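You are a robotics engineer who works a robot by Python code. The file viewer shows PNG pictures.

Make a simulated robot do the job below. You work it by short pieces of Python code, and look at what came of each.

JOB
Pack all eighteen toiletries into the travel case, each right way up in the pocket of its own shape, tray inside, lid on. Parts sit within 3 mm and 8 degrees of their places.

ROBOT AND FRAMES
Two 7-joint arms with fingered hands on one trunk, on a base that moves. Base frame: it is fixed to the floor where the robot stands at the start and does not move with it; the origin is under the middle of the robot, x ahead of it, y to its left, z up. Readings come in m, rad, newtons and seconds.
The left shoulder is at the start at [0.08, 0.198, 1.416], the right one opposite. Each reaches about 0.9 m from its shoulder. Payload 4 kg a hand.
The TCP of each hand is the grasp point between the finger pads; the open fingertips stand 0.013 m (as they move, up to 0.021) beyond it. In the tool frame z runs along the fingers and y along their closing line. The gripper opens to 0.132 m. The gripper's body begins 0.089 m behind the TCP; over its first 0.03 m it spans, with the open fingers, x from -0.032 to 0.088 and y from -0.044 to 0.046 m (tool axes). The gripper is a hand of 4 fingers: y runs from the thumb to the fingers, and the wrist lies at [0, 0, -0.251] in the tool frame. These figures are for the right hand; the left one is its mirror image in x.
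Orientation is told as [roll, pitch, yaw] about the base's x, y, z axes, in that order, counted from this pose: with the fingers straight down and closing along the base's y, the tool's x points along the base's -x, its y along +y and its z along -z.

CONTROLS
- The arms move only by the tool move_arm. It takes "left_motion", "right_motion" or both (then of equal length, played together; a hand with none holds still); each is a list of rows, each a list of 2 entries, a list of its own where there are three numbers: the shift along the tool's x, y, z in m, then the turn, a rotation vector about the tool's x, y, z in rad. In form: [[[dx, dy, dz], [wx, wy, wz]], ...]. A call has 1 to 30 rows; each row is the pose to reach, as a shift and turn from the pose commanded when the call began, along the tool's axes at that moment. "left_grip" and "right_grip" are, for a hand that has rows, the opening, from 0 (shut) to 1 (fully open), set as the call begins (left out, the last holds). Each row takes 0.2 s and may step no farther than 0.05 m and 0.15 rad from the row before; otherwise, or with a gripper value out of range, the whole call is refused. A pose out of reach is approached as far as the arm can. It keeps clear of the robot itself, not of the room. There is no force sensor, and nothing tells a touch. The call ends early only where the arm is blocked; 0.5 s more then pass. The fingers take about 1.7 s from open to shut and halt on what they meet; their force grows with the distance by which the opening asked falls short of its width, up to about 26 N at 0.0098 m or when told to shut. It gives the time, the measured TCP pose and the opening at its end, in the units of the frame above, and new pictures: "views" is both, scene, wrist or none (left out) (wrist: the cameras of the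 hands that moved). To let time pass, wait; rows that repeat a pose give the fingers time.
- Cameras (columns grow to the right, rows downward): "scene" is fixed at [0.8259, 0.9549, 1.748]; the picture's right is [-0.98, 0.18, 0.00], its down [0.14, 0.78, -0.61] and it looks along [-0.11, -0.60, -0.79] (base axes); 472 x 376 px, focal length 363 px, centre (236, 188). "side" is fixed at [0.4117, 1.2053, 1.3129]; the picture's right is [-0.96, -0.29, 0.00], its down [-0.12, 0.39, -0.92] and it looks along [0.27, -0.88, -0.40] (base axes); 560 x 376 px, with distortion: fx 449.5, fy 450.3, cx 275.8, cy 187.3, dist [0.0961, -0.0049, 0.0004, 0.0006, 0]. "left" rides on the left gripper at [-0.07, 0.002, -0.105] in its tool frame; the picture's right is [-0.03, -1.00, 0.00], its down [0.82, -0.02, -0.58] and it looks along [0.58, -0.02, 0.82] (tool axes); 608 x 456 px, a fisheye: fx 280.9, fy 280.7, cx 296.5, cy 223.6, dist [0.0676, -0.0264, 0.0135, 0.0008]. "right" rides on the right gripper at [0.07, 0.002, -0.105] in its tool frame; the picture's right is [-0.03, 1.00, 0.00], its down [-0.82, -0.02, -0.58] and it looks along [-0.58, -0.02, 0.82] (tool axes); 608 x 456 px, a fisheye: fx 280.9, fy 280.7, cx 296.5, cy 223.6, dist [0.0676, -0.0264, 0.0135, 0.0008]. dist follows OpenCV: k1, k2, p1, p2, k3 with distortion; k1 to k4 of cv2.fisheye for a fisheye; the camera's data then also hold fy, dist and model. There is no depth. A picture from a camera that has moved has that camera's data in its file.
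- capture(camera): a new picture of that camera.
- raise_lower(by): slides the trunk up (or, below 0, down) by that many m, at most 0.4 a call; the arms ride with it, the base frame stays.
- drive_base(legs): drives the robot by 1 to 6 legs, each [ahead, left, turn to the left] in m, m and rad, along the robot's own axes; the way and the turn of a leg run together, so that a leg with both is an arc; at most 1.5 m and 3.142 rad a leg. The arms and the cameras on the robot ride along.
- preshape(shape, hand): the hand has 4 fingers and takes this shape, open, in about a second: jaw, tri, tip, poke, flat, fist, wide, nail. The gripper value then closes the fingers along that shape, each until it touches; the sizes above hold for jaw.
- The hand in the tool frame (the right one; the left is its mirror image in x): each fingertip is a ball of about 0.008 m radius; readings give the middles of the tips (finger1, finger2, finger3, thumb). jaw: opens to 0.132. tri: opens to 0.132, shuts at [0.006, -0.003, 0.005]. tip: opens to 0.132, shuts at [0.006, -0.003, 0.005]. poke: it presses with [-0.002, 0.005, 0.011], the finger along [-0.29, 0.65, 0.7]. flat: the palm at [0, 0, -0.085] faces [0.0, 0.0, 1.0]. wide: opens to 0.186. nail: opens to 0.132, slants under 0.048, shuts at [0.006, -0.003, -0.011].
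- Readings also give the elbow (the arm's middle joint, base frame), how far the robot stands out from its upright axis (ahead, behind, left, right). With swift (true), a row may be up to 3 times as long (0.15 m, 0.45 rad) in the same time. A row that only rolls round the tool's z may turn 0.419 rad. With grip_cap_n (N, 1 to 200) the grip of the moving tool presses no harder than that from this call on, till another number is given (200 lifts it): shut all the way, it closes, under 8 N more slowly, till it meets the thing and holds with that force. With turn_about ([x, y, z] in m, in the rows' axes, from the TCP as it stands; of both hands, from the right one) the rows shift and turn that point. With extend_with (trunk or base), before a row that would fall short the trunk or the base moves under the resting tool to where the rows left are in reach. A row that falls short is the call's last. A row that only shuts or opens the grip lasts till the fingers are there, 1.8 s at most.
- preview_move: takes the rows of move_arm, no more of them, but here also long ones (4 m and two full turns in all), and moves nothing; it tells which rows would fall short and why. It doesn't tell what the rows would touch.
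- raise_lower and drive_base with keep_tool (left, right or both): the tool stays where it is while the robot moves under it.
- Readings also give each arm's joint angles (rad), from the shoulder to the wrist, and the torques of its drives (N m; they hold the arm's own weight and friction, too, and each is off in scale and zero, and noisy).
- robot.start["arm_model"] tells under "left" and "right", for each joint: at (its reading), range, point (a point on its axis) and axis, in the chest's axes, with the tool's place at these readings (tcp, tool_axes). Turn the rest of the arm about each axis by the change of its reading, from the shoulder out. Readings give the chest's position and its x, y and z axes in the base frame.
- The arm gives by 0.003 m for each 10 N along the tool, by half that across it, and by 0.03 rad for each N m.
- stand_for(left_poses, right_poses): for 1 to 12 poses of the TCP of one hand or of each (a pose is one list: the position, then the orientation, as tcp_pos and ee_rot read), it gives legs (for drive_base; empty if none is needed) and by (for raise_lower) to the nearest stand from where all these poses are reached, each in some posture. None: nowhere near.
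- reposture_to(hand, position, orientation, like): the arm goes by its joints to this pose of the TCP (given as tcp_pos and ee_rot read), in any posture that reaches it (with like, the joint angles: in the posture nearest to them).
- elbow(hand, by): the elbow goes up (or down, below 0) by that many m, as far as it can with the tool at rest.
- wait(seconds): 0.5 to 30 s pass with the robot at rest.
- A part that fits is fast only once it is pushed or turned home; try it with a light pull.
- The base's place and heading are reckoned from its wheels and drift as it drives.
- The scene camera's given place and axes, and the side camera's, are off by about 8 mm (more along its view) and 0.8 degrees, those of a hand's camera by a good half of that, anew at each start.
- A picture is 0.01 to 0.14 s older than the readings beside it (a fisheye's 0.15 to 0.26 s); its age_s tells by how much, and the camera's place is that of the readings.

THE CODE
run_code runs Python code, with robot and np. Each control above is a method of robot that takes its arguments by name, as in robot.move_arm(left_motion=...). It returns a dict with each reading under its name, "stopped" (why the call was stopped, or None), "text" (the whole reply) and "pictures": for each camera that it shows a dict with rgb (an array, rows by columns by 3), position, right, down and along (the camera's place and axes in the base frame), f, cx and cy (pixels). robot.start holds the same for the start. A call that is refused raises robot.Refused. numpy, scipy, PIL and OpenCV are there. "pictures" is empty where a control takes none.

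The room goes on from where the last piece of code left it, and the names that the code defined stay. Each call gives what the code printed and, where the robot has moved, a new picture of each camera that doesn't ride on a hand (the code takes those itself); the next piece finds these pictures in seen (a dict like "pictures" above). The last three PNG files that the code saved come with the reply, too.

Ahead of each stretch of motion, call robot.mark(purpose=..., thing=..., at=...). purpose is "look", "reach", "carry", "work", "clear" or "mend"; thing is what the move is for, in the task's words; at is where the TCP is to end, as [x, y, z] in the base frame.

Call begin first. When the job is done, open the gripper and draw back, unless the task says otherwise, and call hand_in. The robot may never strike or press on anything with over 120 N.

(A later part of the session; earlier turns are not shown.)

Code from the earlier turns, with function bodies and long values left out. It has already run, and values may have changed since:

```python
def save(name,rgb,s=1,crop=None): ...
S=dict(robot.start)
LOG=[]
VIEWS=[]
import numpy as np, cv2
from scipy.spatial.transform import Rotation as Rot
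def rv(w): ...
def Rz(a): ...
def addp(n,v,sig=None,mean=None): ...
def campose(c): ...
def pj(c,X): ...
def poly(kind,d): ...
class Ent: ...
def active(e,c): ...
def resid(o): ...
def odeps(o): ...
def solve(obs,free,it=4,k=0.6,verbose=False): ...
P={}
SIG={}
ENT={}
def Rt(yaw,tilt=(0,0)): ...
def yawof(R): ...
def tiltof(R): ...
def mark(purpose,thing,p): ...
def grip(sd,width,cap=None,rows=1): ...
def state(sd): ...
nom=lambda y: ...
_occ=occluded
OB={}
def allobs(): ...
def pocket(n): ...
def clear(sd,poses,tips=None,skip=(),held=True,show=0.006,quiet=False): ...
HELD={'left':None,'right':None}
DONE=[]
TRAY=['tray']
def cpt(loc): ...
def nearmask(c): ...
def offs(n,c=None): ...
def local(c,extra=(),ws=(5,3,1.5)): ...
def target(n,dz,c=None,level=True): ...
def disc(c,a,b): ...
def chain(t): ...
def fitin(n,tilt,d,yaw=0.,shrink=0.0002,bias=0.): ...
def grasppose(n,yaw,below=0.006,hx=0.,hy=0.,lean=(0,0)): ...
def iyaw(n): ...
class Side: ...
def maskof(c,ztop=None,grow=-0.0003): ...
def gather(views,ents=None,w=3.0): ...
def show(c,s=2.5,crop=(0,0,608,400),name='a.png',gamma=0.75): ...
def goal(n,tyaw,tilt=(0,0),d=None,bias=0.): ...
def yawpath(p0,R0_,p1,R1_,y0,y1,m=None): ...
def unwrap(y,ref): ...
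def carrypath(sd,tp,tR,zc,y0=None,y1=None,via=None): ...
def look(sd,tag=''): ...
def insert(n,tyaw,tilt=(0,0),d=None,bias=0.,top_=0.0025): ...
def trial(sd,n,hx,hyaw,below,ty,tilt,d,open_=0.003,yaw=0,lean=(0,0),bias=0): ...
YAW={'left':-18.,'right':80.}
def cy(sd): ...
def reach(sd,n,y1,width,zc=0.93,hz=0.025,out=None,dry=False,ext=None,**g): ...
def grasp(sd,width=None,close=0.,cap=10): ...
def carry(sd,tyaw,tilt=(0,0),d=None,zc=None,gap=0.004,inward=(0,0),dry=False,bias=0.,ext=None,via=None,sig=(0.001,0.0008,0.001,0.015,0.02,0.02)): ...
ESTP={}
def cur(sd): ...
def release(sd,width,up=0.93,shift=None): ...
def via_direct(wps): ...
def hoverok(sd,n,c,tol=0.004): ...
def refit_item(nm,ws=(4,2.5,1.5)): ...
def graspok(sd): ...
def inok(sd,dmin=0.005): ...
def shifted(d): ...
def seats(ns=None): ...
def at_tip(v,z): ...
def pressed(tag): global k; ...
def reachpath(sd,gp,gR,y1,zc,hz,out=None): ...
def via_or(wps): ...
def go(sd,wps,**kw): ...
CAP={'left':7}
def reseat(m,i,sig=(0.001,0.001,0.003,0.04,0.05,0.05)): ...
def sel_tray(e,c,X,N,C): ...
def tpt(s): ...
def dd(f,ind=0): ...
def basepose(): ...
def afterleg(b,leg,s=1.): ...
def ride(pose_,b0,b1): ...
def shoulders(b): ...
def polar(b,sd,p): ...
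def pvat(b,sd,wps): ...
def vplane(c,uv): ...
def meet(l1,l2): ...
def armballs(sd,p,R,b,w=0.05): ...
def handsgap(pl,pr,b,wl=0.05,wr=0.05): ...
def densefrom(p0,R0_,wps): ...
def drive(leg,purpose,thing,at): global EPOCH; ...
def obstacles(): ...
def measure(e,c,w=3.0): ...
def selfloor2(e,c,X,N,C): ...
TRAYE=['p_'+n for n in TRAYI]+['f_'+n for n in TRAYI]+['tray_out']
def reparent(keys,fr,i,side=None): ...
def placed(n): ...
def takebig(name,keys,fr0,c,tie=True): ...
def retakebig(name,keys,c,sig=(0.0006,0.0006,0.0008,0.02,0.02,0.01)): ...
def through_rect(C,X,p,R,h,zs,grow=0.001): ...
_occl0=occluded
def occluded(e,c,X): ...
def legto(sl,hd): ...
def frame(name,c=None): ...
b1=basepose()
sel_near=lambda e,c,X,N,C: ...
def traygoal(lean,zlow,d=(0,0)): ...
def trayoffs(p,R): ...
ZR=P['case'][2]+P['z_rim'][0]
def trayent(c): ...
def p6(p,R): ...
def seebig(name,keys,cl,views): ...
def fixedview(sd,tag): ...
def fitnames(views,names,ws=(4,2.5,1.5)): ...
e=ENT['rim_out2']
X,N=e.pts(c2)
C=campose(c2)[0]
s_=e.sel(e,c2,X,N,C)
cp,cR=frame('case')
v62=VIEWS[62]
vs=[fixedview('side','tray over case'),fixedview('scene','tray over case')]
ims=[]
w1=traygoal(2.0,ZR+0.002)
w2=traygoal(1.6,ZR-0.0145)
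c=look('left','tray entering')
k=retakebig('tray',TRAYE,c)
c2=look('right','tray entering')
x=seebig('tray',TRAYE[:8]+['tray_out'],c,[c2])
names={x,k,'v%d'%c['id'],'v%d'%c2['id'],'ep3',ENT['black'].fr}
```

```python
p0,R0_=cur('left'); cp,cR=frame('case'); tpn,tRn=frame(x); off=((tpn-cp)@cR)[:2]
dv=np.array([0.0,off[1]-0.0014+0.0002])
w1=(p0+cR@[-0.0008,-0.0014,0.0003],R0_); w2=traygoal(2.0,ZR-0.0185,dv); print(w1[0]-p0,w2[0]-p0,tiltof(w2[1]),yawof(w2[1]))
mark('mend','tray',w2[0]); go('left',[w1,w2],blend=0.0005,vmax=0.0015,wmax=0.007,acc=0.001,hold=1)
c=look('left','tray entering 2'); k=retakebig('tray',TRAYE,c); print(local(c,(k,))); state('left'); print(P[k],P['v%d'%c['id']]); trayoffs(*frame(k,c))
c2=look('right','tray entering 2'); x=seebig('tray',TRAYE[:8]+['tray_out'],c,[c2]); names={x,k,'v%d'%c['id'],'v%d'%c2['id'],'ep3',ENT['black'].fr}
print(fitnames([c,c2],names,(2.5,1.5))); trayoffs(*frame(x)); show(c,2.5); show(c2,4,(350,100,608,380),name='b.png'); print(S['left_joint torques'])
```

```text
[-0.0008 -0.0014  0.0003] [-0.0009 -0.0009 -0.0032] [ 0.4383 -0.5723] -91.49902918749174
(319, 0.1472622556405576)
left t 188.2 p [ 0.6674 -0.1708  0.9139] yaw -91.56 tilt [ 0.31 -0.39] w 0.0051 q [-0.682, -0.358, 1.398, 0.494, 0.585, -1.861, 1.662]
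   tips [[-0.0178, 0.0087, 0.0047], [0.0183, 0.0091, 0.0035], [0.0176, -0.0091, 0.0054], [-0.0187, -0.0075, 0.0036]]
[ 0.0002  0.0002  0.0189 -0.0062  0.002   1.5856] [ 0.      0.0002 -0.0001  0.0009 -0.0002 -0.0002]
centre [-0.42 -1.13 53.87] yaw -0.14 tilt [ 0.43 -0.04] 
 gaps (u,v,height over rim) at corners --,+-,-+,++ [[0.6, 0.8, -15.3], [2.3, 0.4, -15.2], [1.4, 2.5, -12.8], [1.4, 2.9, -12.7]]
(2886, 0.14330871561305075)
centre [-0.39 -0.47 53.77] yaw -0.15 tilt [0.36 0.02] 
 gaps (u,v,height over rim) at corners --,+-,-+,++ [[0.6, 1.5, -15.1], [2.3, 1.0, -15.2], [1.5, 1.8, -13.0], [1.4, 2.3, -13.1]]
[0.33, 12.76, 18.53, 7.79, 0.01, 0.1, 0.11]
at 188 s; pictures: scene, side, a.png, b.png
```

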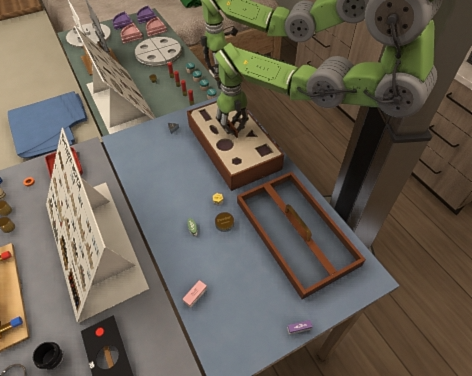

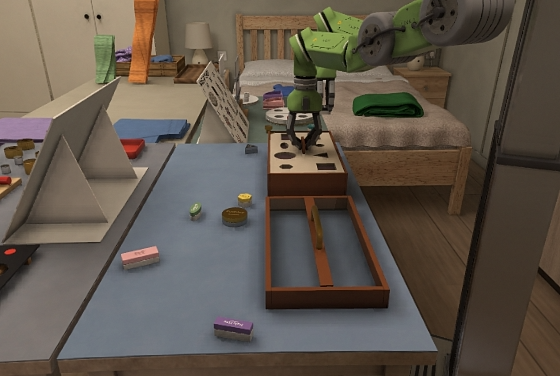

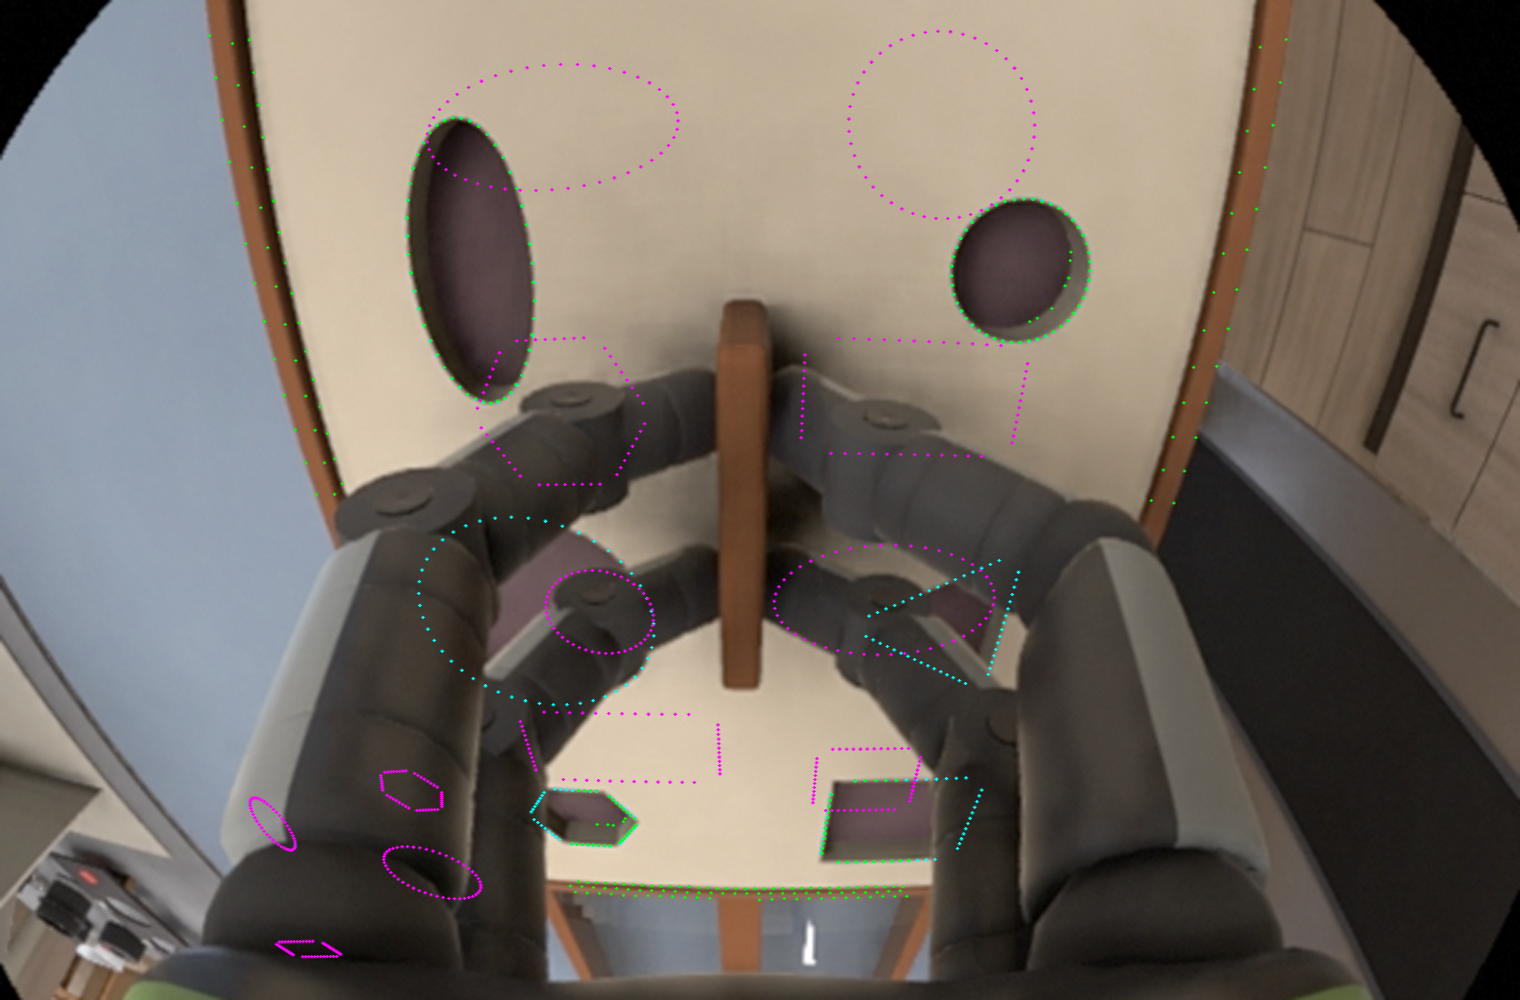

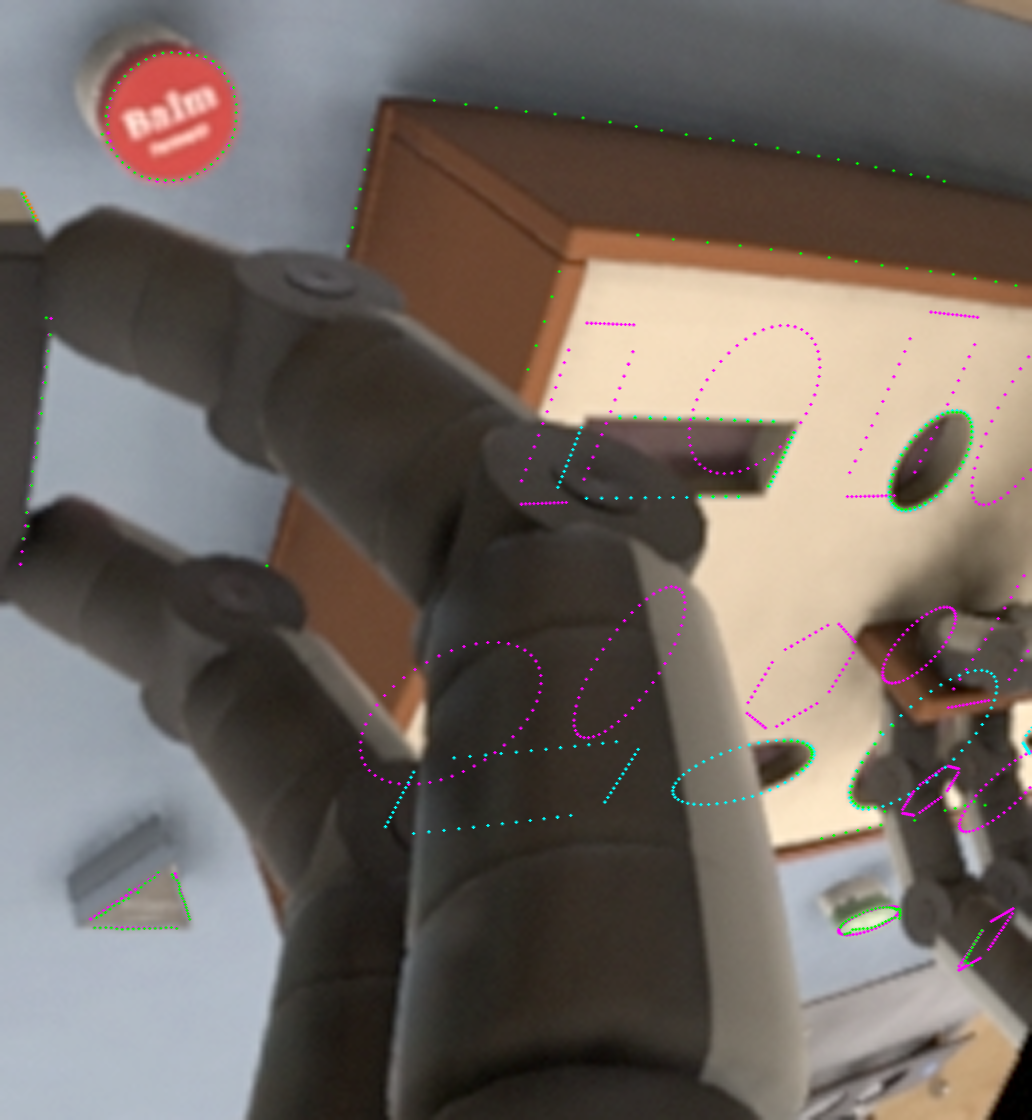

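```python
w=traygoal(0.0,ZR-0.0205,(0,-0.0002)); mark('carry','tray',w[0]); go('left',[w],vmax=0.003,wmax=0.007,acc=0.0015,hold=1)
c=look('left','tray down'); k=retakebig('tray',TRAYE,c); print(local(c,(k,))); state('left'); print(P[k],P['v%d'%c['id']]); trayoffs(*frame(k,c))
c2=look('right','tray down'); x=seebig('tray',TRAYE[:8]+['tray_out'],c,[c2]); names={x,k,'v%d'%c['id'],'v%d'%c2['id'],'ep3',ENT['black'].fr}
print(fitnames([c,c2],names,(2.5,1.5))); trayoffs(*frame(x)); show(c,2.5); print(S['left_joint torques'])
```

```text
(347, 0.1300134092534248)
left t 189.3 p [ 0.6679 -0.1709  0.9094] yaw -91.11 tilt [-0.23 -0.57] w 0.0052 q [-0.681, -0.363, 1.386, 0.503, 0.574, -1.834, 1.655]
   tips [[-0.0178, 0.0087, 0.0047], [0.0183, 0.0091, 0.0035], [0.018, -0.0089, 0.004], [-0.0187, -0.0075, 0.0036]]
[ 0.0002  0.0002  0.0188 -0.0087  0.0049  1.583 ] [-0.0006  0.0011  0.0004  0.0006 -0.     -0.0009]
centre [ 0.2  -1.38 49.54] yaw 0.15 tilt [ 0.05 -0.08] 
 gaps (u,v,height over rim) at corners --,+-,-+,++ [[2.1, 0.0, -18.6], [0.8, 0.5, -18.4], [1.2, 3.3, -18.3], [1.7, 2.8, -18.1]]
(3634, 0.14120380318247067)
centre [ 0.19 -0.88 49.49] yaw 0.14 tilt [-0.   -0.07] 
 gaps (u,v,height over rim) at corners --,+-,-+,++ [[2.0, 0.6, -18.5], [0.8, 1.0, -18.3], [1.2, 2.8, -18.5], [1.6, 2.3, -18.3]]
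[0.76, 11.15, 16.53, 6.46, 0.11, 0.15, 0.13]
at 189 s; pictures: scene, side, a.png
```

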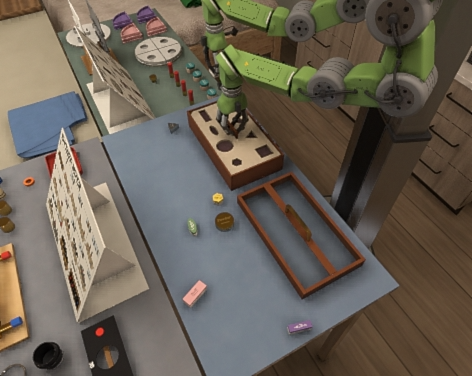

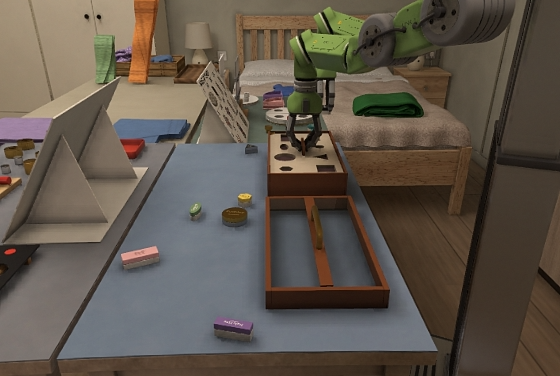

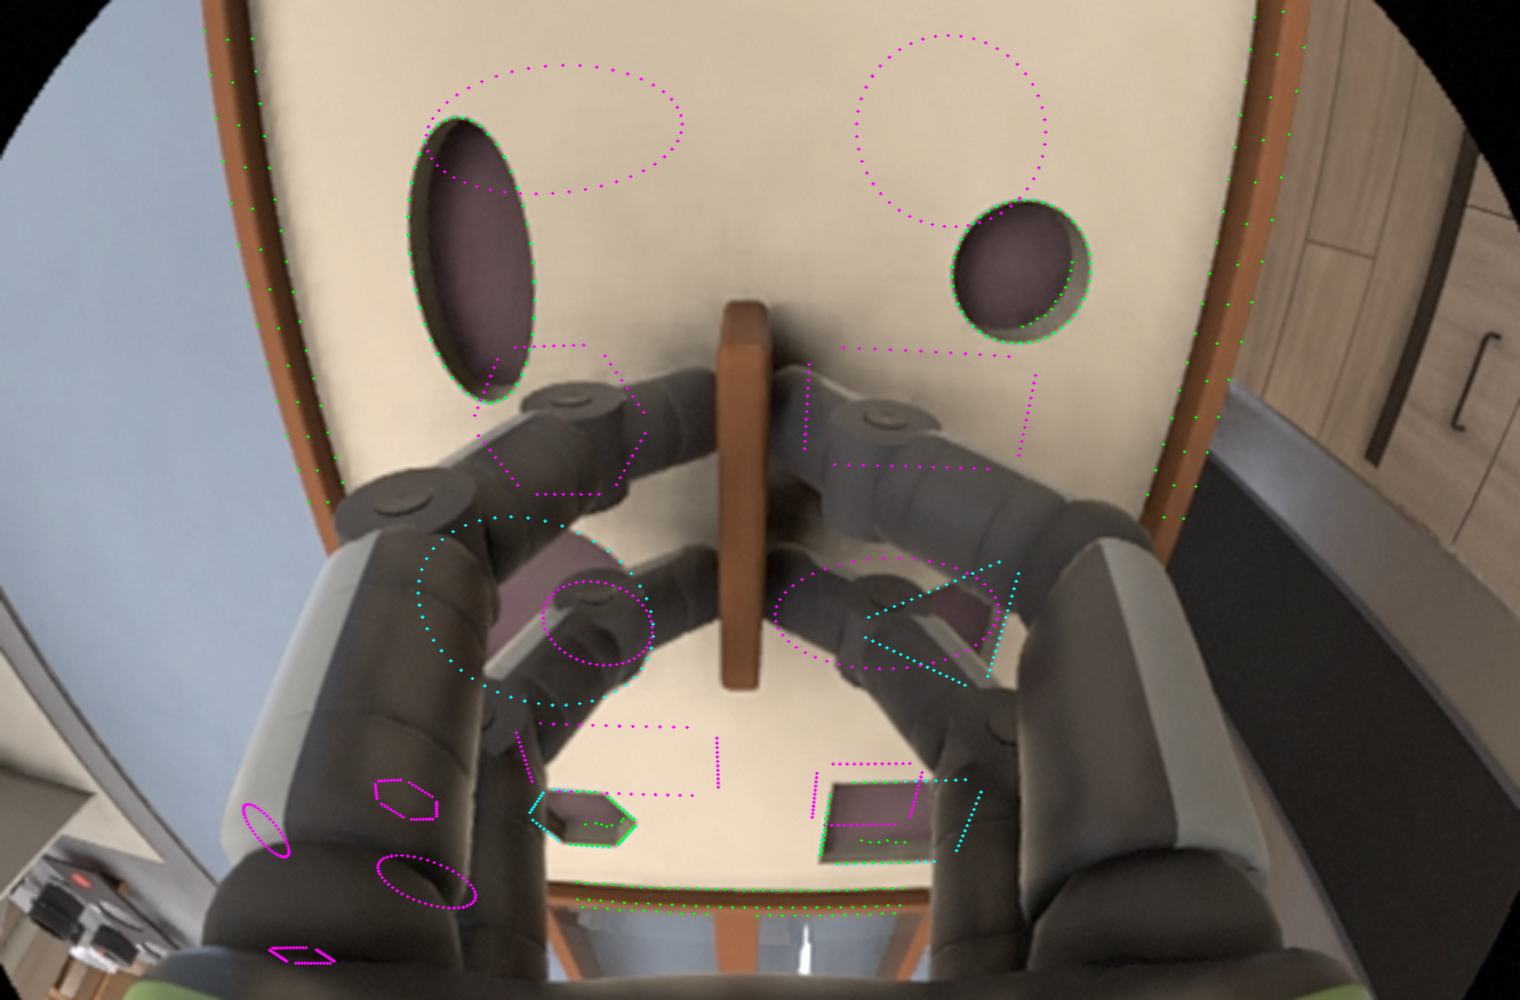

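```python
i=len(VIEWS); q=P[x]; addp('tray2',[q[0],q[1],q[2],q[3]],[0.001,0.001,0.0005,0.004]); reparent(TRAYE,'tray2',i); ENT['tray_out'].mode='none'; TRAY[0]='tray2'
for n in DONE: ENT[n].valid=[ENT[n].valid[0],i]
p0,R0_=cur('left'); mark('clear','tray',p0+[0,0,0.04]); grip('left',0.036); HELD['left']=None
ESTP['left']=(p0,R0_); ESTP['left_n']=len(LOG); YAW['left']=-91; CAP['left']=10
out=[(p0+[0,0,0.045],R0_),(np.array([0.87,-0.01,0.95]),Rt(-115))]
reach('left','pink',-156.3,0.036,zc=0.90,out=out,dry=True,below=0.005)
c=reach('left','pink',-156.3,0.036,zc=0.90,out=out,below=0.005); show(c,2.5); hoverok('left','pink',c)
```

```text
clearance mm {'pink': 5.2}
every row is in reach
clearance mm {'pink': 5.2}
(31623, 0.13198869404632066)
left t 195.6 p [1.0134 0.2682 0.8653] yaw -156.07 tilt [-0.31  0.1 ] w 0.0362 q [0.555, 0.539, 0.456, 0.365, 0.492, -1.625, -0.812]
   tips [[-0.0183, 0.0255, 0.0053], [0.0186, 0.0258, 0.0047], [0.0182, -0.0261, 0.0051], [-0.0185, -0.026, 0.0048]]
pink    [1.0132 0.2673] 23.7 top 0.8432 item [65.7 25.7] pocket [67.5 27.5] [ 0.0449 -0.1265] sd [0.1 0.1]
   top edge points 48 median 0.17
at 196 s; pictures: scene, side, a.png
```

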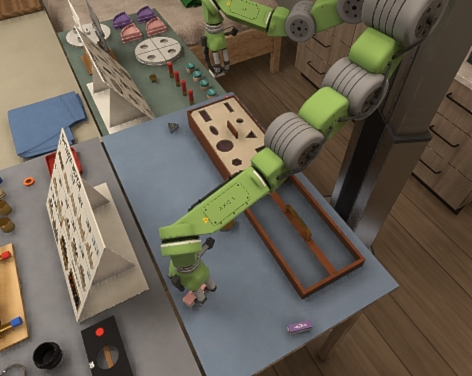

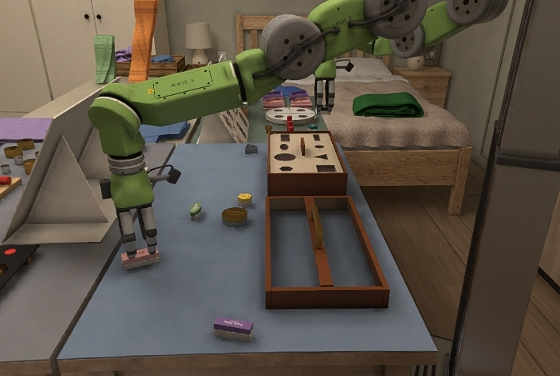

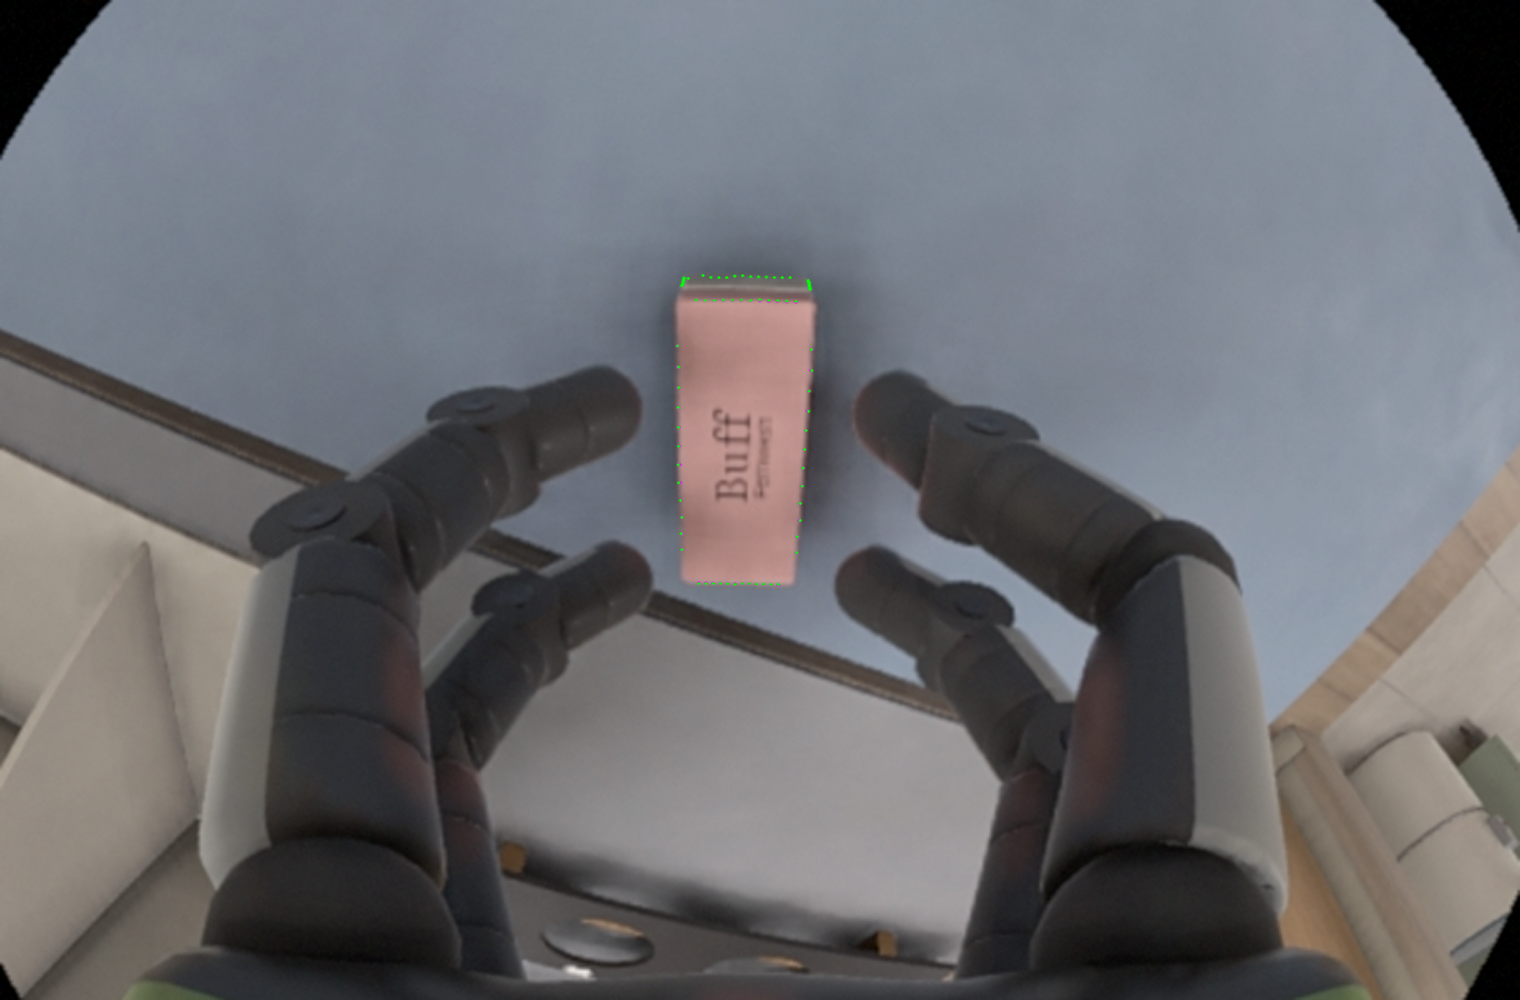

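```python
for j,l in enumerate(LOG):
    if l.get('stopped'): print('STOP',j,l['t'],l['stopped'],l['left_tcp_pos'],l['left_joint angles'],l['left_elbow'],l['chest position'],{k:v for k,v in l.items() if k.startswith('stopped in')})
for sd,sg in(('left',1),('right',-1)):
    last=None
    for l in LOG:
        if sd+'_tcp_pos' not in l: continue
        x_,y_,h_=l['robot x, y, heading']; d=Rz(-h_)@(np.array(l[sd+'_tcp_pos'])-[x_,y_,0])-[0.08,0.198*sg,0]; r=np.hypot(d[0],d[1]); row=(round(r,2),round(np.degrees(np.arctan2(d[1],d[0]))),round(d[2],2))
        if r<0.37 and row!=last: print(sd,l['t'],row,l[sd+'_joint angles'][:5],'trunk',l['chest position'][2])
        last=row
```

```text
STOP 61 142.8 stopped in row 9 (left hand): the arm was blocked (arm near the robot's body); the commanded pose is now the measured one [0.7234, 0.3405, 0.9382] [0.038, -0.764, 1.611, 0.824, 0.702, -2.066, 0.002] [0.4138, 0.3285, 1.1968] [0.3054, 0.1286, 1.4001] {'stopped in row 9 (left hand)': "the arm was blocked (arm near the robot's body); the commanded pose is now the measured one"}
left 3.6 (np.float64(0.33), 32, np.float64(1.03)) [0.564, -0.688, 1.477, 1.223, 1.145] trunk 1.4127
left 6.0 (np.float64(0.33), 33, np.float64(1.04)) [0.565, -0.689, 1.475, 1.229, 1.143] trunk 1.413
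left 7.4 (np.float64(0.33), 32, np.float64(1.04)) [0.565, -0.691, 1.475, 1.229, 1.143] trunk 1.413
left 19.0 (np.float64(0.33), 32, np.float64(1.03)) [0.565, -0.689, 1.475, 1.227, 1.143] trunk 1.4124
left 30.0 (np.float64(0.33), 32, np.float64(1.04)) [0.564, -0.674, 1.445, 1.244, 1.148] trunk 1.4149
left 34.1 (np.float64(0.36), 26, np.float64(0.87)) [0.457, -0.209, 0.552, 1.414, 0.763] trunk 1.4149
left 35.1 (np.float64(0.36), 26, np.float64(0.85)) [0.459, -0.178, 0.49, 1.374, 0.703] trunk 1.4149
left 116.4 (np.float64(0.33), -43, np.float64(0.87)) [-0.768, -0.675, 1.337, 0.895, 0.593] trunk 1.403
left 117.7 (np.float64(0.33), -44, np.float64(0.86)) [-0.761, -0.663, 1.304, 0.892, 0.585] trunk 1.403
left 131.0 (np.float64(0.34), -25, np.float64(0.88)) [-0.59, -0.414, 1.382, 0.508, 0.525] trunk 1.404
left 132.3 (np.float64(0.34), -25, np.float64(0.87)) [-0.588, -0.38, 1.333, 0.494, 0.508] trunk 1.4041
left 135.6 (np.float64(0.34), -26, np.float64(0.87)) [-0.592, -0.38, 1.34, 0.492, 0.511] trunk 1.4028
left 137.2 (np.float64(0.34), -26, np.float64(0.93)) [-0.56, -0.529, 1.529, 0.611, 0.648] trunk 1.4001
left 138.4 (np.float64(0.34), -24, np.float64(0.89)) [-0.499, -0.602, 1.443, 0.731, 0.602] trunk 1.4001
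left 140.3 (np.float64(0.34), -25, np.float64(0.88)) [-0.504, -0.567, 1.393, 0.716, 0.578] trunk 1.4001
left 142.8 (np.float64(0.34), 2, np.float64(0.94)) [0.038, -0.764, 1.611, 0.824, 0.702] trunk 1.4001
left 148.0 (np.float64(0.36), 65, np.float64(0.89)) [1.131, -0.562, 1.353, 0.824, 0.648] trunk 1.3957
left 149.1 (np.float64(0.36), 65, np.float64(0.87)) [1.131, -0.529, 1.288, 0.805, 0.611] trunk 1.3957
left 150.2 (np.float64(0.36), 65, np.float64(0.86)) [1.131, -0.529, 1.286, 0.805, 0.609] trunk 1.3957
left 151.2 (np.float64(0.36), 65, np.float64(0.89)) [1.129, -0.529, 1.283, 0.819, 0.616] trunk 1.4256
left 156.8 (np.float64(0.28), -36, np.float64(0.89)) [-0.552, -0.937, 1.553, 0.853, 0.668] trunk 1.4234
left 159.0 (np.float64(0.28), -36, np.float64(0.88)) [-0.55, -0.857, 1.491, 0.815, 0.677] trunk 1.4216
right 24.4 (np.float64(0.3), 0, np.float64(0.88)) [-0.009, -0.609, 1.182, 1.03, 2.374] trunk 1.4153
right 25.9 (np.float64(0.3), -1, np.float64(0.87)) [0.007, -0.59, 1.145, 1.023, 2.4] trunk 1.4153
at 196 s; pictures: none, as the robot has not moved
```

```python
def via_pts(pts,keep_first=True):
    def f(wps):
        a,b,hov=wps[0],wps[-2],wps[-1]; P_=[a[0]]+[np.array(q,float) for q in pts]+[b[0]]; L=np.r_[0,np.cumsum(np.linalg.norm(np.diff(np.array(P_)[:,:2],axis=0),axis=1))]; L/=L[-1]
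        sd=[s for s in HELD if HELD[s] and np.linalg.norm(cur(s)[0][:2]-a[0][:2])<1e-6][0]
        y0=cy(sd); y1=y0
        for w in wps[1:-1]: y1=unwrap(yawof(w[1]),y1)
        T0_=Rot.from_matrix(a[1]@Rt(y0).T).as_rotvec(); T1=Rot.from_matrix(b[1]@Rt(y1).T).as_rotvec()
        out=[a] if keep_first else []
        for j in range(1,len(P_)):
            m=max(1,int(np.ceil(abs(y1-y0)*(L[j]-L[j-1])/80)))
            for t in np.arange(1,m+1)/m:
                s=L[j-1]*(1-t)+L[j]*t; out.append((P_[j-1]*(1-t)+P_[j]*t,rv(T0_*(1-s)+T1*s)@Rt(y0*(1-s)+y1*s)))
        return out+[hov]
    return f
kw=dict(d=0.0072,zc=0.947,via=via_pts([(0.685,-0.32,0.953),(0.66,-0.14,0.953)],False))
carry('right',0,dry=True,**kw)
c=carry('right',0,**kw); print(P['tray2'],SIG['tray2']); show(c,2.5)
```

```text
clearance mm {}
clearance mm {'tray': 1.9}
every row is in reach 0.0013280843975844517
clearance mm {}
clearance mm {'tray': 1.9}
(32147, 0.13192508110595413)
black foot - pocket mm [0.54 0.36 4.67] yaw -0.34 tilt [-0.01  0.45] hand [-0.0003  0.0005  0.0224 -0.0009  0.0195 -0.0069] view [ 0.0002  0.0013  0.0007 -0.0002  0.0004  0.0012]
right t 199.6 p [ 0.6184 -0.0432  0.9174] yaw -0.35 tilt [ 0.04 -0.67] w 0.0412 q [-0.813, -0.559, 0.97, 1.375, 2.349, 2.217, 1.189]
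   tips [[0.0181, 0.029, 0.0047], [-0.0179, 0.0282, 0.0052], [-0.0179, -0.0284, 0.0056], [0.0178, -0.0276, 0.0054]]
[ 0.6683 -0.1699  0.8904 -0.0069] [0.0002 0.0002 0.0001 0.0008]
at 200 s; pictures: scene, side, a.png
```

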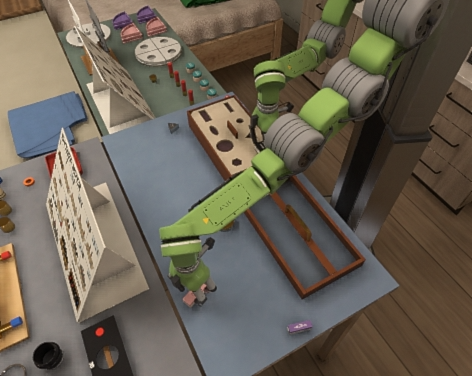

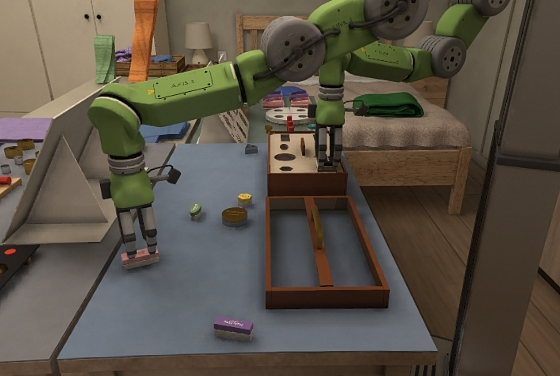

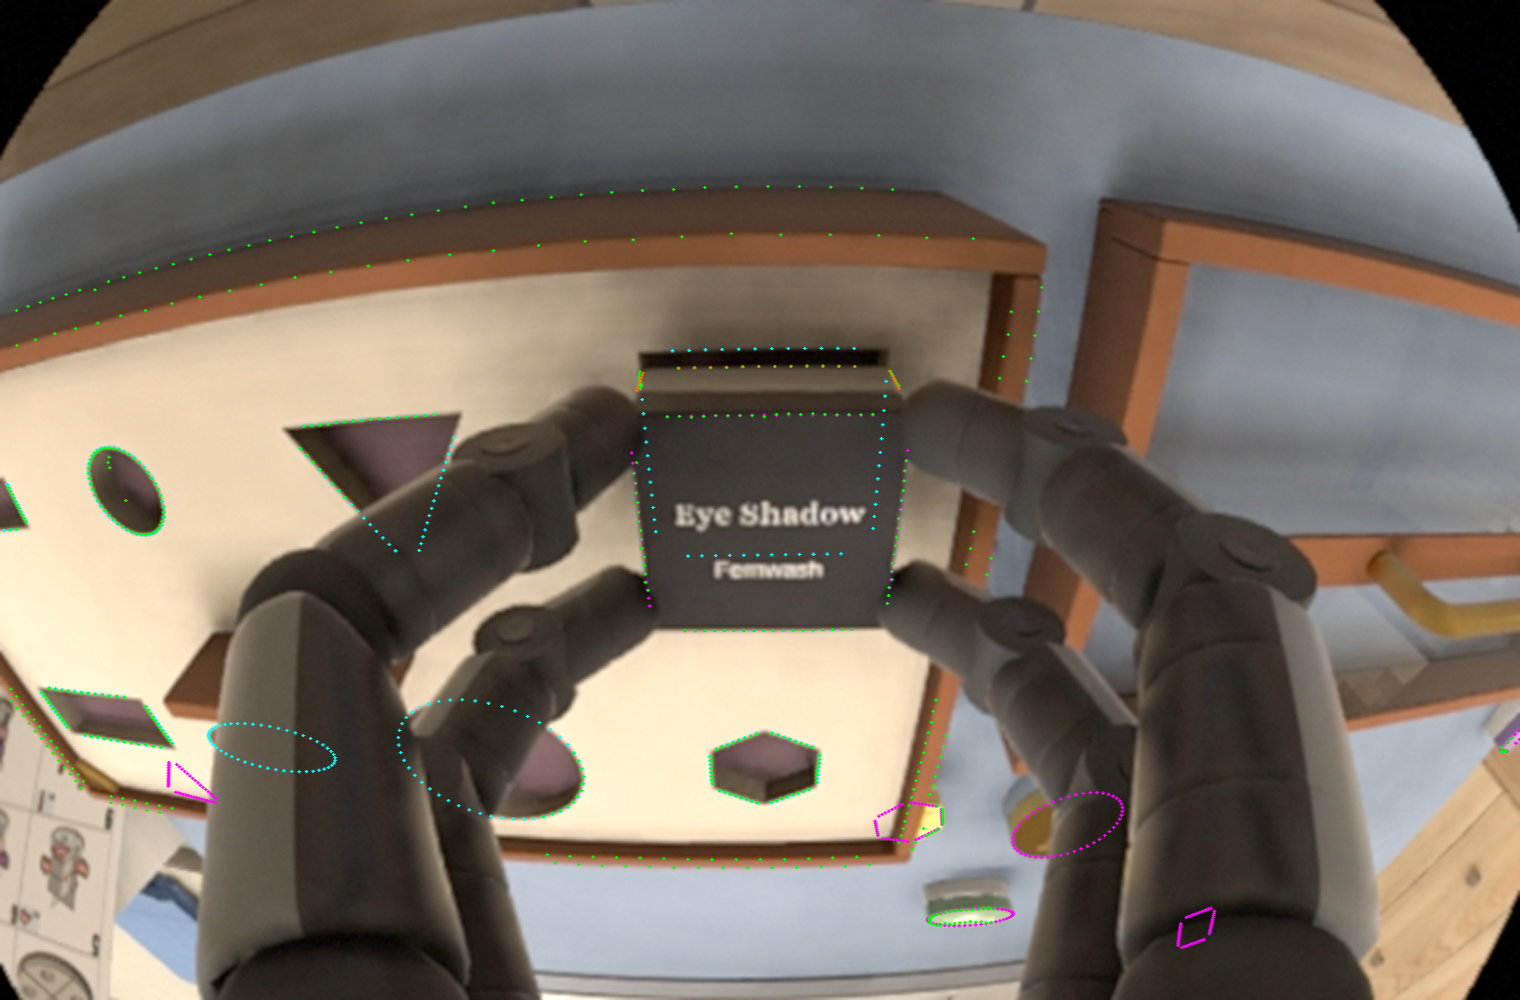

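```python
c=insert('black',0,(0,0),0.0076); inok('right'); show(c,3,(130,60,480,300))
p0,R0_=cur('right'); clear('right',[(p0+[0,0,z],R0_) for z in(0,.005,.01,.02,.04)],nom(0.008+0.025),held=False,skip=('black',),show=0.008)
```

```text
clearance mm {'tray': 1.0}
black foot - pocket mm [-1.24 -0.6  -7.07] yaw 0.61 tilt [0.47 0.11] hand [-0.0004  0.0009  0.0224  0.0103  0.0196  0.0002] view [-0.0002  0.0007  0.0007 -0.0005  0.001  -0.0001]
right t 200.9 p [ 0.6164 -0.0445  0.9057] yaw 0.19 tilt [-0.12 -1.01] w 0.0412 q [-0.82, -0.552, 0.934, 1.379, 2.374, 2.168, 1.215]
   tips [[0.0181, 0.029, 0.0047], [-0.0179, 0.0282, 0.0052], [-0.0179, -0.0284, 0.0056], [0.0178, -0.0276, 0.0054]]
   aim [ 0.6177 -0.0436  0.9052] -0.0 [ 0.05 -1.12] play 1.33
   top edge points 70 median 0.13
clearance mm {'tray': 1.9, 'wall_v+': 5.3}
at 201 s; pictures: scene, side, a.png
```

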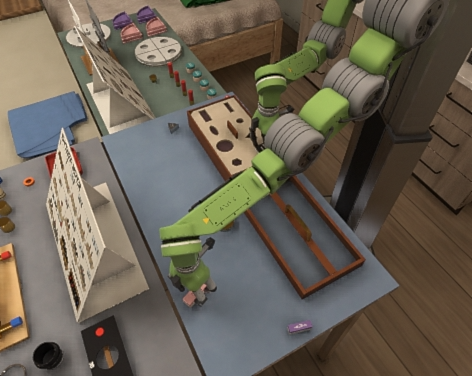

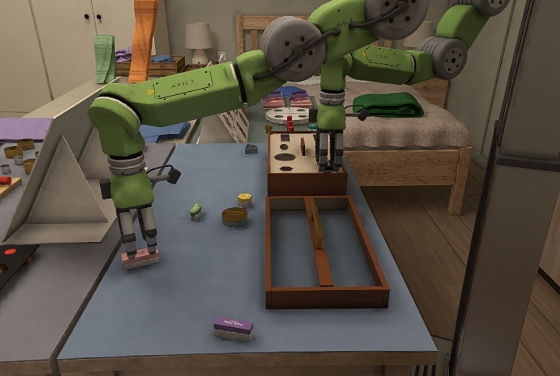

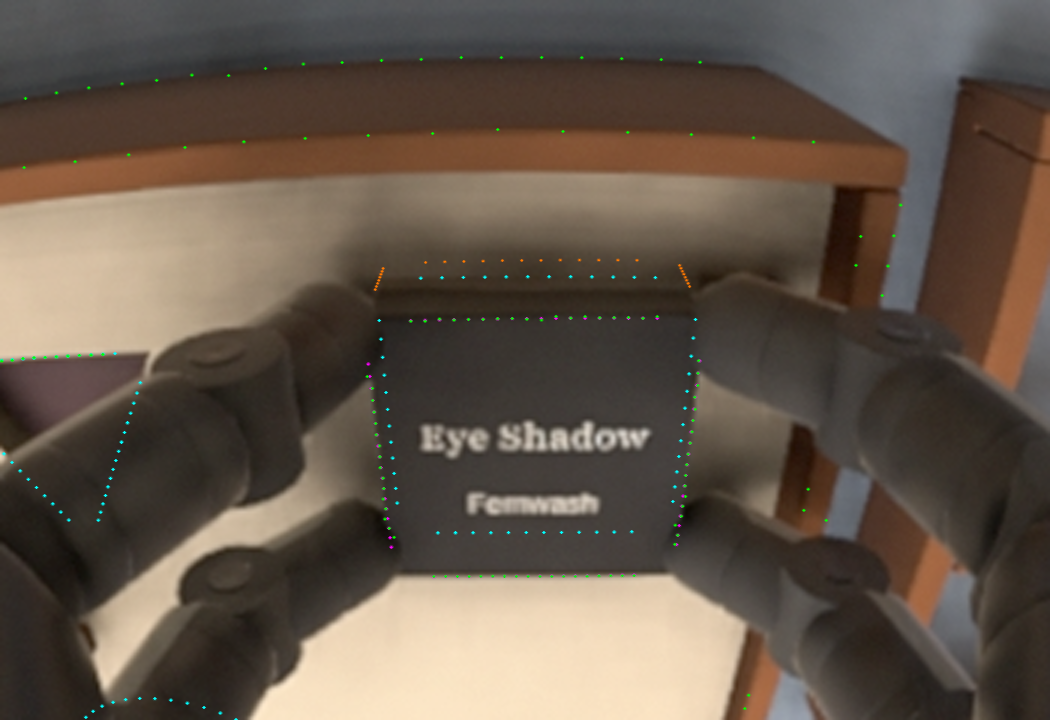

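```python
print(poly('tri',P['di_tri']), iyaw('tri'))
def trial2(sd,n,yaw,hx,hy,below,ty,d,open_,lean=(0,0)):
    pp,pR=pocket(n); R=Rt(yaw,lean); tp=pp+[0,0,P['_H'+n][0]-d-below]-R@np.array([hx,hy,0.005]); up=[(tp+[0,0,z],R) for z in(0,.005,.01,.02,.03,.045,.06)]
    o_=obstacles(); a=clear(sd,up,nom(ty),skip=(n,),held=False,quiet=True,show=0.008); b=clear(sd,up,nom(ty+open_),skip=(n,),held=False,quiet=True,show=0.006)
    print(n,'yaw',yaw,'hx',hx,'hy',hy,'held',a,'open',b)
for yaw,hy in((-30,-0.0062),(90,-0.0062),(30,0.0062),(-90,0.0062)): trial2('right','tri',yaw,0,hy,0.005,0.0118,0.007,0.008)
for yaw,hy in((22.2,-0.0062),(-37.8,0.0062),(82.2,0.0062)):
    gp,gR=grasppose('tri',yaw,below=0.005,hy=hy); print(yaw,clear('right',[(gp+[0,0,z],gR) for z in(0,.01,.02,.04,.06,.08)],nom(0.024),held=False,show=0.03,quiet=True))
for yaw in(0,30,45,60,90,-45,-90): trial2('right','lip',yaw,0.018,0,0.0055,0.0186,0.008,0.005)
for yaw in(0,30,60,90,-30,-90):
    gp,gR=grasppose('lip',yaw,below=0.0055,hx=0.018); print(yaw,clear('right',[(gp+[0,0,z],gR) for z in(0,.01,.02,.04,.06,.08)],nom(0.026),held=False,show=0.03,quiet=True),polar(b1,'right',gp))
```

```text
[[ 0.0238  0.    ]
 [-0.0119  0.0206]
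 [-0.0119 -0.0206]] 52.15583439257272
tri yaw -30 hx 0 hy -0.0062 held {'tray': 1.1} open {'tray': 1.1}
tri yaw 90 hx 0 hy -0.0062 held {'tray': 1.1} open {'tray': 1.1}
tri yaw 30 hx 0 hy 0.0062 held {'tray': 1.1, 'thandle': 6.1} open {'tray': 1.1, 'thandle': 3.0}
tri yaw -90 hx 0 hy 0.0062 held {'tray': 1.1} open {'tray': 1.1}
22.2 {'tri': 4.6, 'table': 8.1, 'wall_u+': 11.4, 'tray': 18.4, 'ledge+': 19.9, 'wall_v-': 20.0, 'insert': 26.1}
-37.8 {'tri': 4.6, 'table': 8.1, 'wall_v-': 29.2, 'wall_u+': 29.2}
82.2 {'tri': 4.6, 'table': 8.1, 'wall_u+': 11.0, 'wall_v-': 11.4, 'tray': 17.9, 'ledge+': 23.6}
lip yaw 0 hx 0.018 hy 0 held {'thandle': 3.2, 'tray': 3.3} open {'thandle': 3.3, 'tray': 3.3}
lip yaw 30 hx 0.018 hy 0 held {'thandle': 1.4, 'tray': 3.3} open {'thandle': 3.2, 'tray': 3.3}
lip yaw 45 hx 0.018 hy 0 held {'thandle': -4.8, 'tray': 3.3} open {'thandle': -4.5, 'tray': 3.3}
lip yaw 60 hx 0.018 hy 0 held {'thandle': -5.9, 'tray': 3.3} open {'thandle': -7.0, 'tray': 3.3}
lip yaw 90 hx 0.018 hy 0 held {'tray': 3.3, 'thandle': 6.6} open {'thandle': 2.9, 'tray': 3.3}
lip yaw -45 hx 0.018 hy 0 held {'thandle': 1.3, 'tray': 3.3} open {'thandle': -1.2, 'tray': 3.3}
lip yaw -90 hx 0.018 hy 0 held {'tray': 3.3} open {'tray': 3.3, 'thandle': 5.0}
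0 {'wall_v-': -3.1, 'wall_u-': -2.7, 'tray': 4.0, 'lip': 5.4, 'table': 11.3, 'insert': 20.5, 'ledge-': 27.1} (0.352, -17.0)
30 {'wall_v-': -12.1, 'wall_u-': -7.6, 'tray': -6.6, 'lip': 5.4, 'insert': 9.4, 'table': 11.3, 'ledge-': 15.6, 'teal': 24.8} (0.344, -16.1)
60 {'wall_v-': 3.1, 'wall_u-': 3.1, 'lip': 5.4, 'insert': 10.5, 'table': 11.3, 'tray': 13.1, 'ledge-': 26.4} (0.335, -15.9)
90 {'lip': 5.4, 'wall_v-': 7.7, 'table': 11.3, 'tray': 14.7, 'insert': 15.9, 'wall_u-': 20.3} (0.327, -16.6)
-30 {'wall_v-': 3.3, 'lip': 5.4, 'tray': 10.3, 'table': 11.3, 'wall_u-': 12.8, 'insert': 24.6} (0.356, -18.3)
-90 {'lip': 5.4, 'table': 11.3} (0.351, -21.1)
at 201 s; pictures: none, as the robot has not moved
```

```python
release('right',0.0505,up=0.945)
p0,R0_=cur('right'); out=[(np.r_[p0[:2],0.948],R0_),(np.array([0.80,-0.325,0.935]),Rt(-33))]
reach('right','tri',-37.8,0.034,zc=0.89,out=out,dry=True,below=0.005,hy=0.0062)
```

```text
clearance mm {'tri': 5.1}
every row is in reach
at 202 s; pictures: scene, side
```

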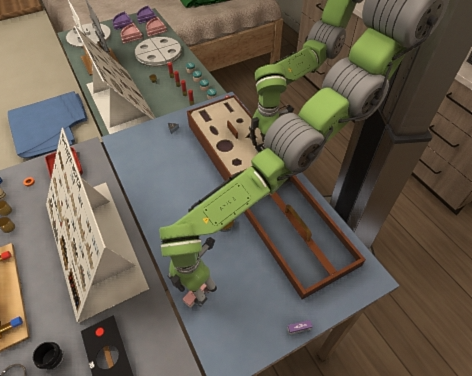

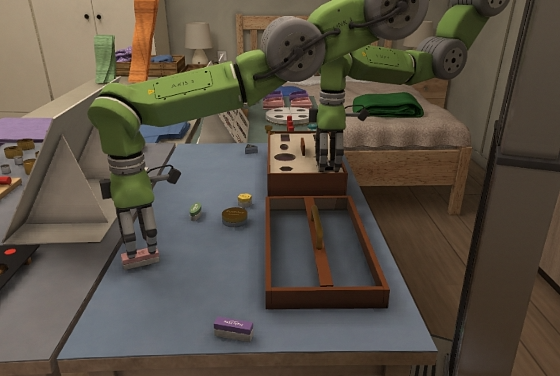

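```python
c=reach('right','tri',-37.8,0.0505,zc=0.89,out=out,below=0.005,hy=0.0062); show(c,2.5); hoverok('right','tri',c)
```

```text
clearance mm {}
(32683, 0.1314676633660274)
right t 205.4 p [ 0.8189 -0.3661  0.8658] yaw -37.68 tilt [0.08 0.11] w 0.0507 q [-0.035, 0.534, 0.311, 0.597, 2.611, 1.731, 1.319]
   tips [[0.0178, 0.0332, 0.0047], [-0.018, 0.0333, 0.0058], [-0.018, -0.0328, 0.0054], [0.0178, -0.0334, 0.0053]]
tri     [ 0.8226 -0.3597] 52.0 top 0.8432 item [47.6] pocket [53.] [-0.0508  0.0421] sd [0.1]
   top edge points 48 median 0.19
at 205 s; pictures: scene, side, a.png
```

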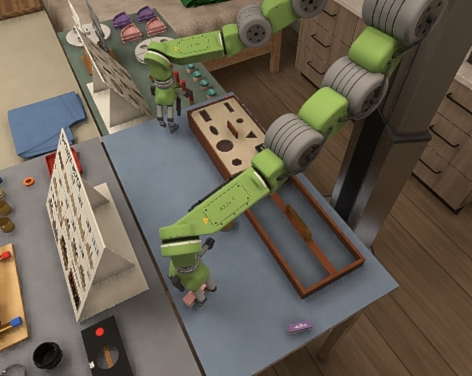

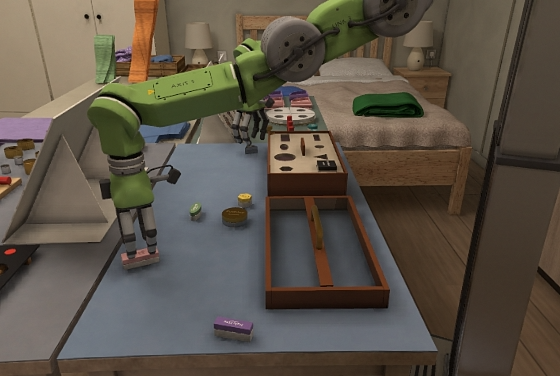

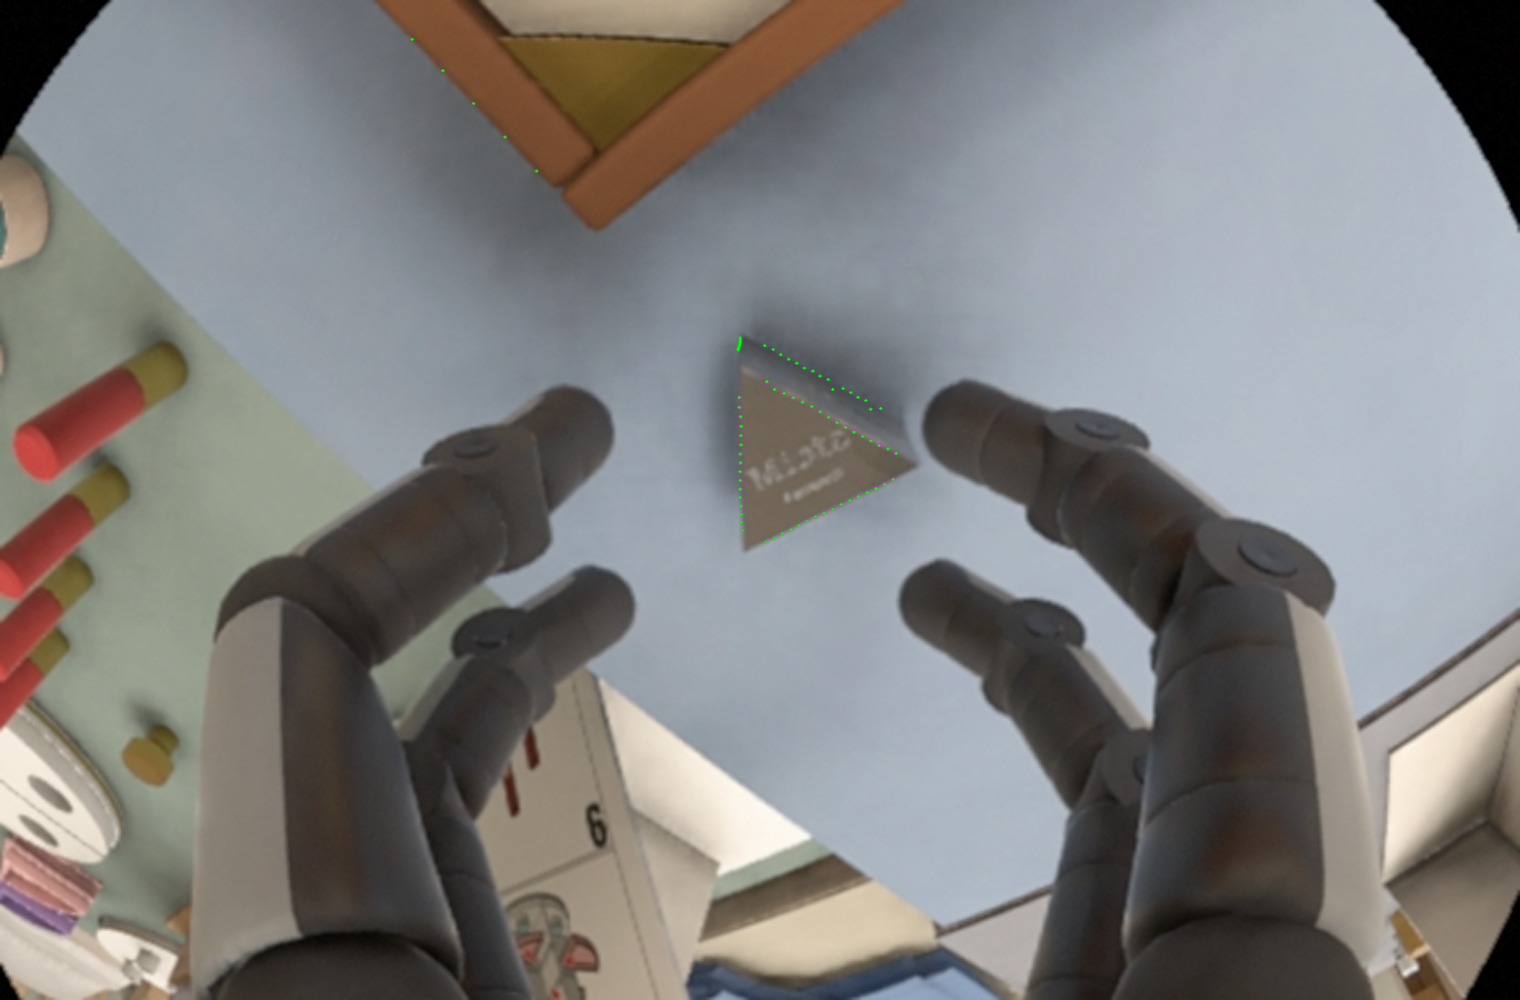

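```python
c=grasp('right',width=0.035,cap=7); show(c,4,(170,80,450,300)); graspok('right')
```

```text
clearance mm {}
right t 208.8 p [ 0.8187 -0.3634  0.8441] yaw -38.18 tilt [-0.08 -0.18] w 0.0092 q [-0.04, 0.578, 0.23, 0.564, 2.653, 1.632, 1.375]
   tips [[0.0182, 0.0118, 0.0043], [-0.0177, 0.0083, 0.0047], [-0.0177, -0.0149, 0.0047], [0.0181, -0.0128, 0.0051]]
   aim [ 0.8188 -0.3646  0.8432] -38.0 in hand [ 0.001   0.0053  0.022  -0.0015 -0.0016  1.5458]
   top edge points 57 median 0.25
at 209 s; pictures: scene, side, a.png
```

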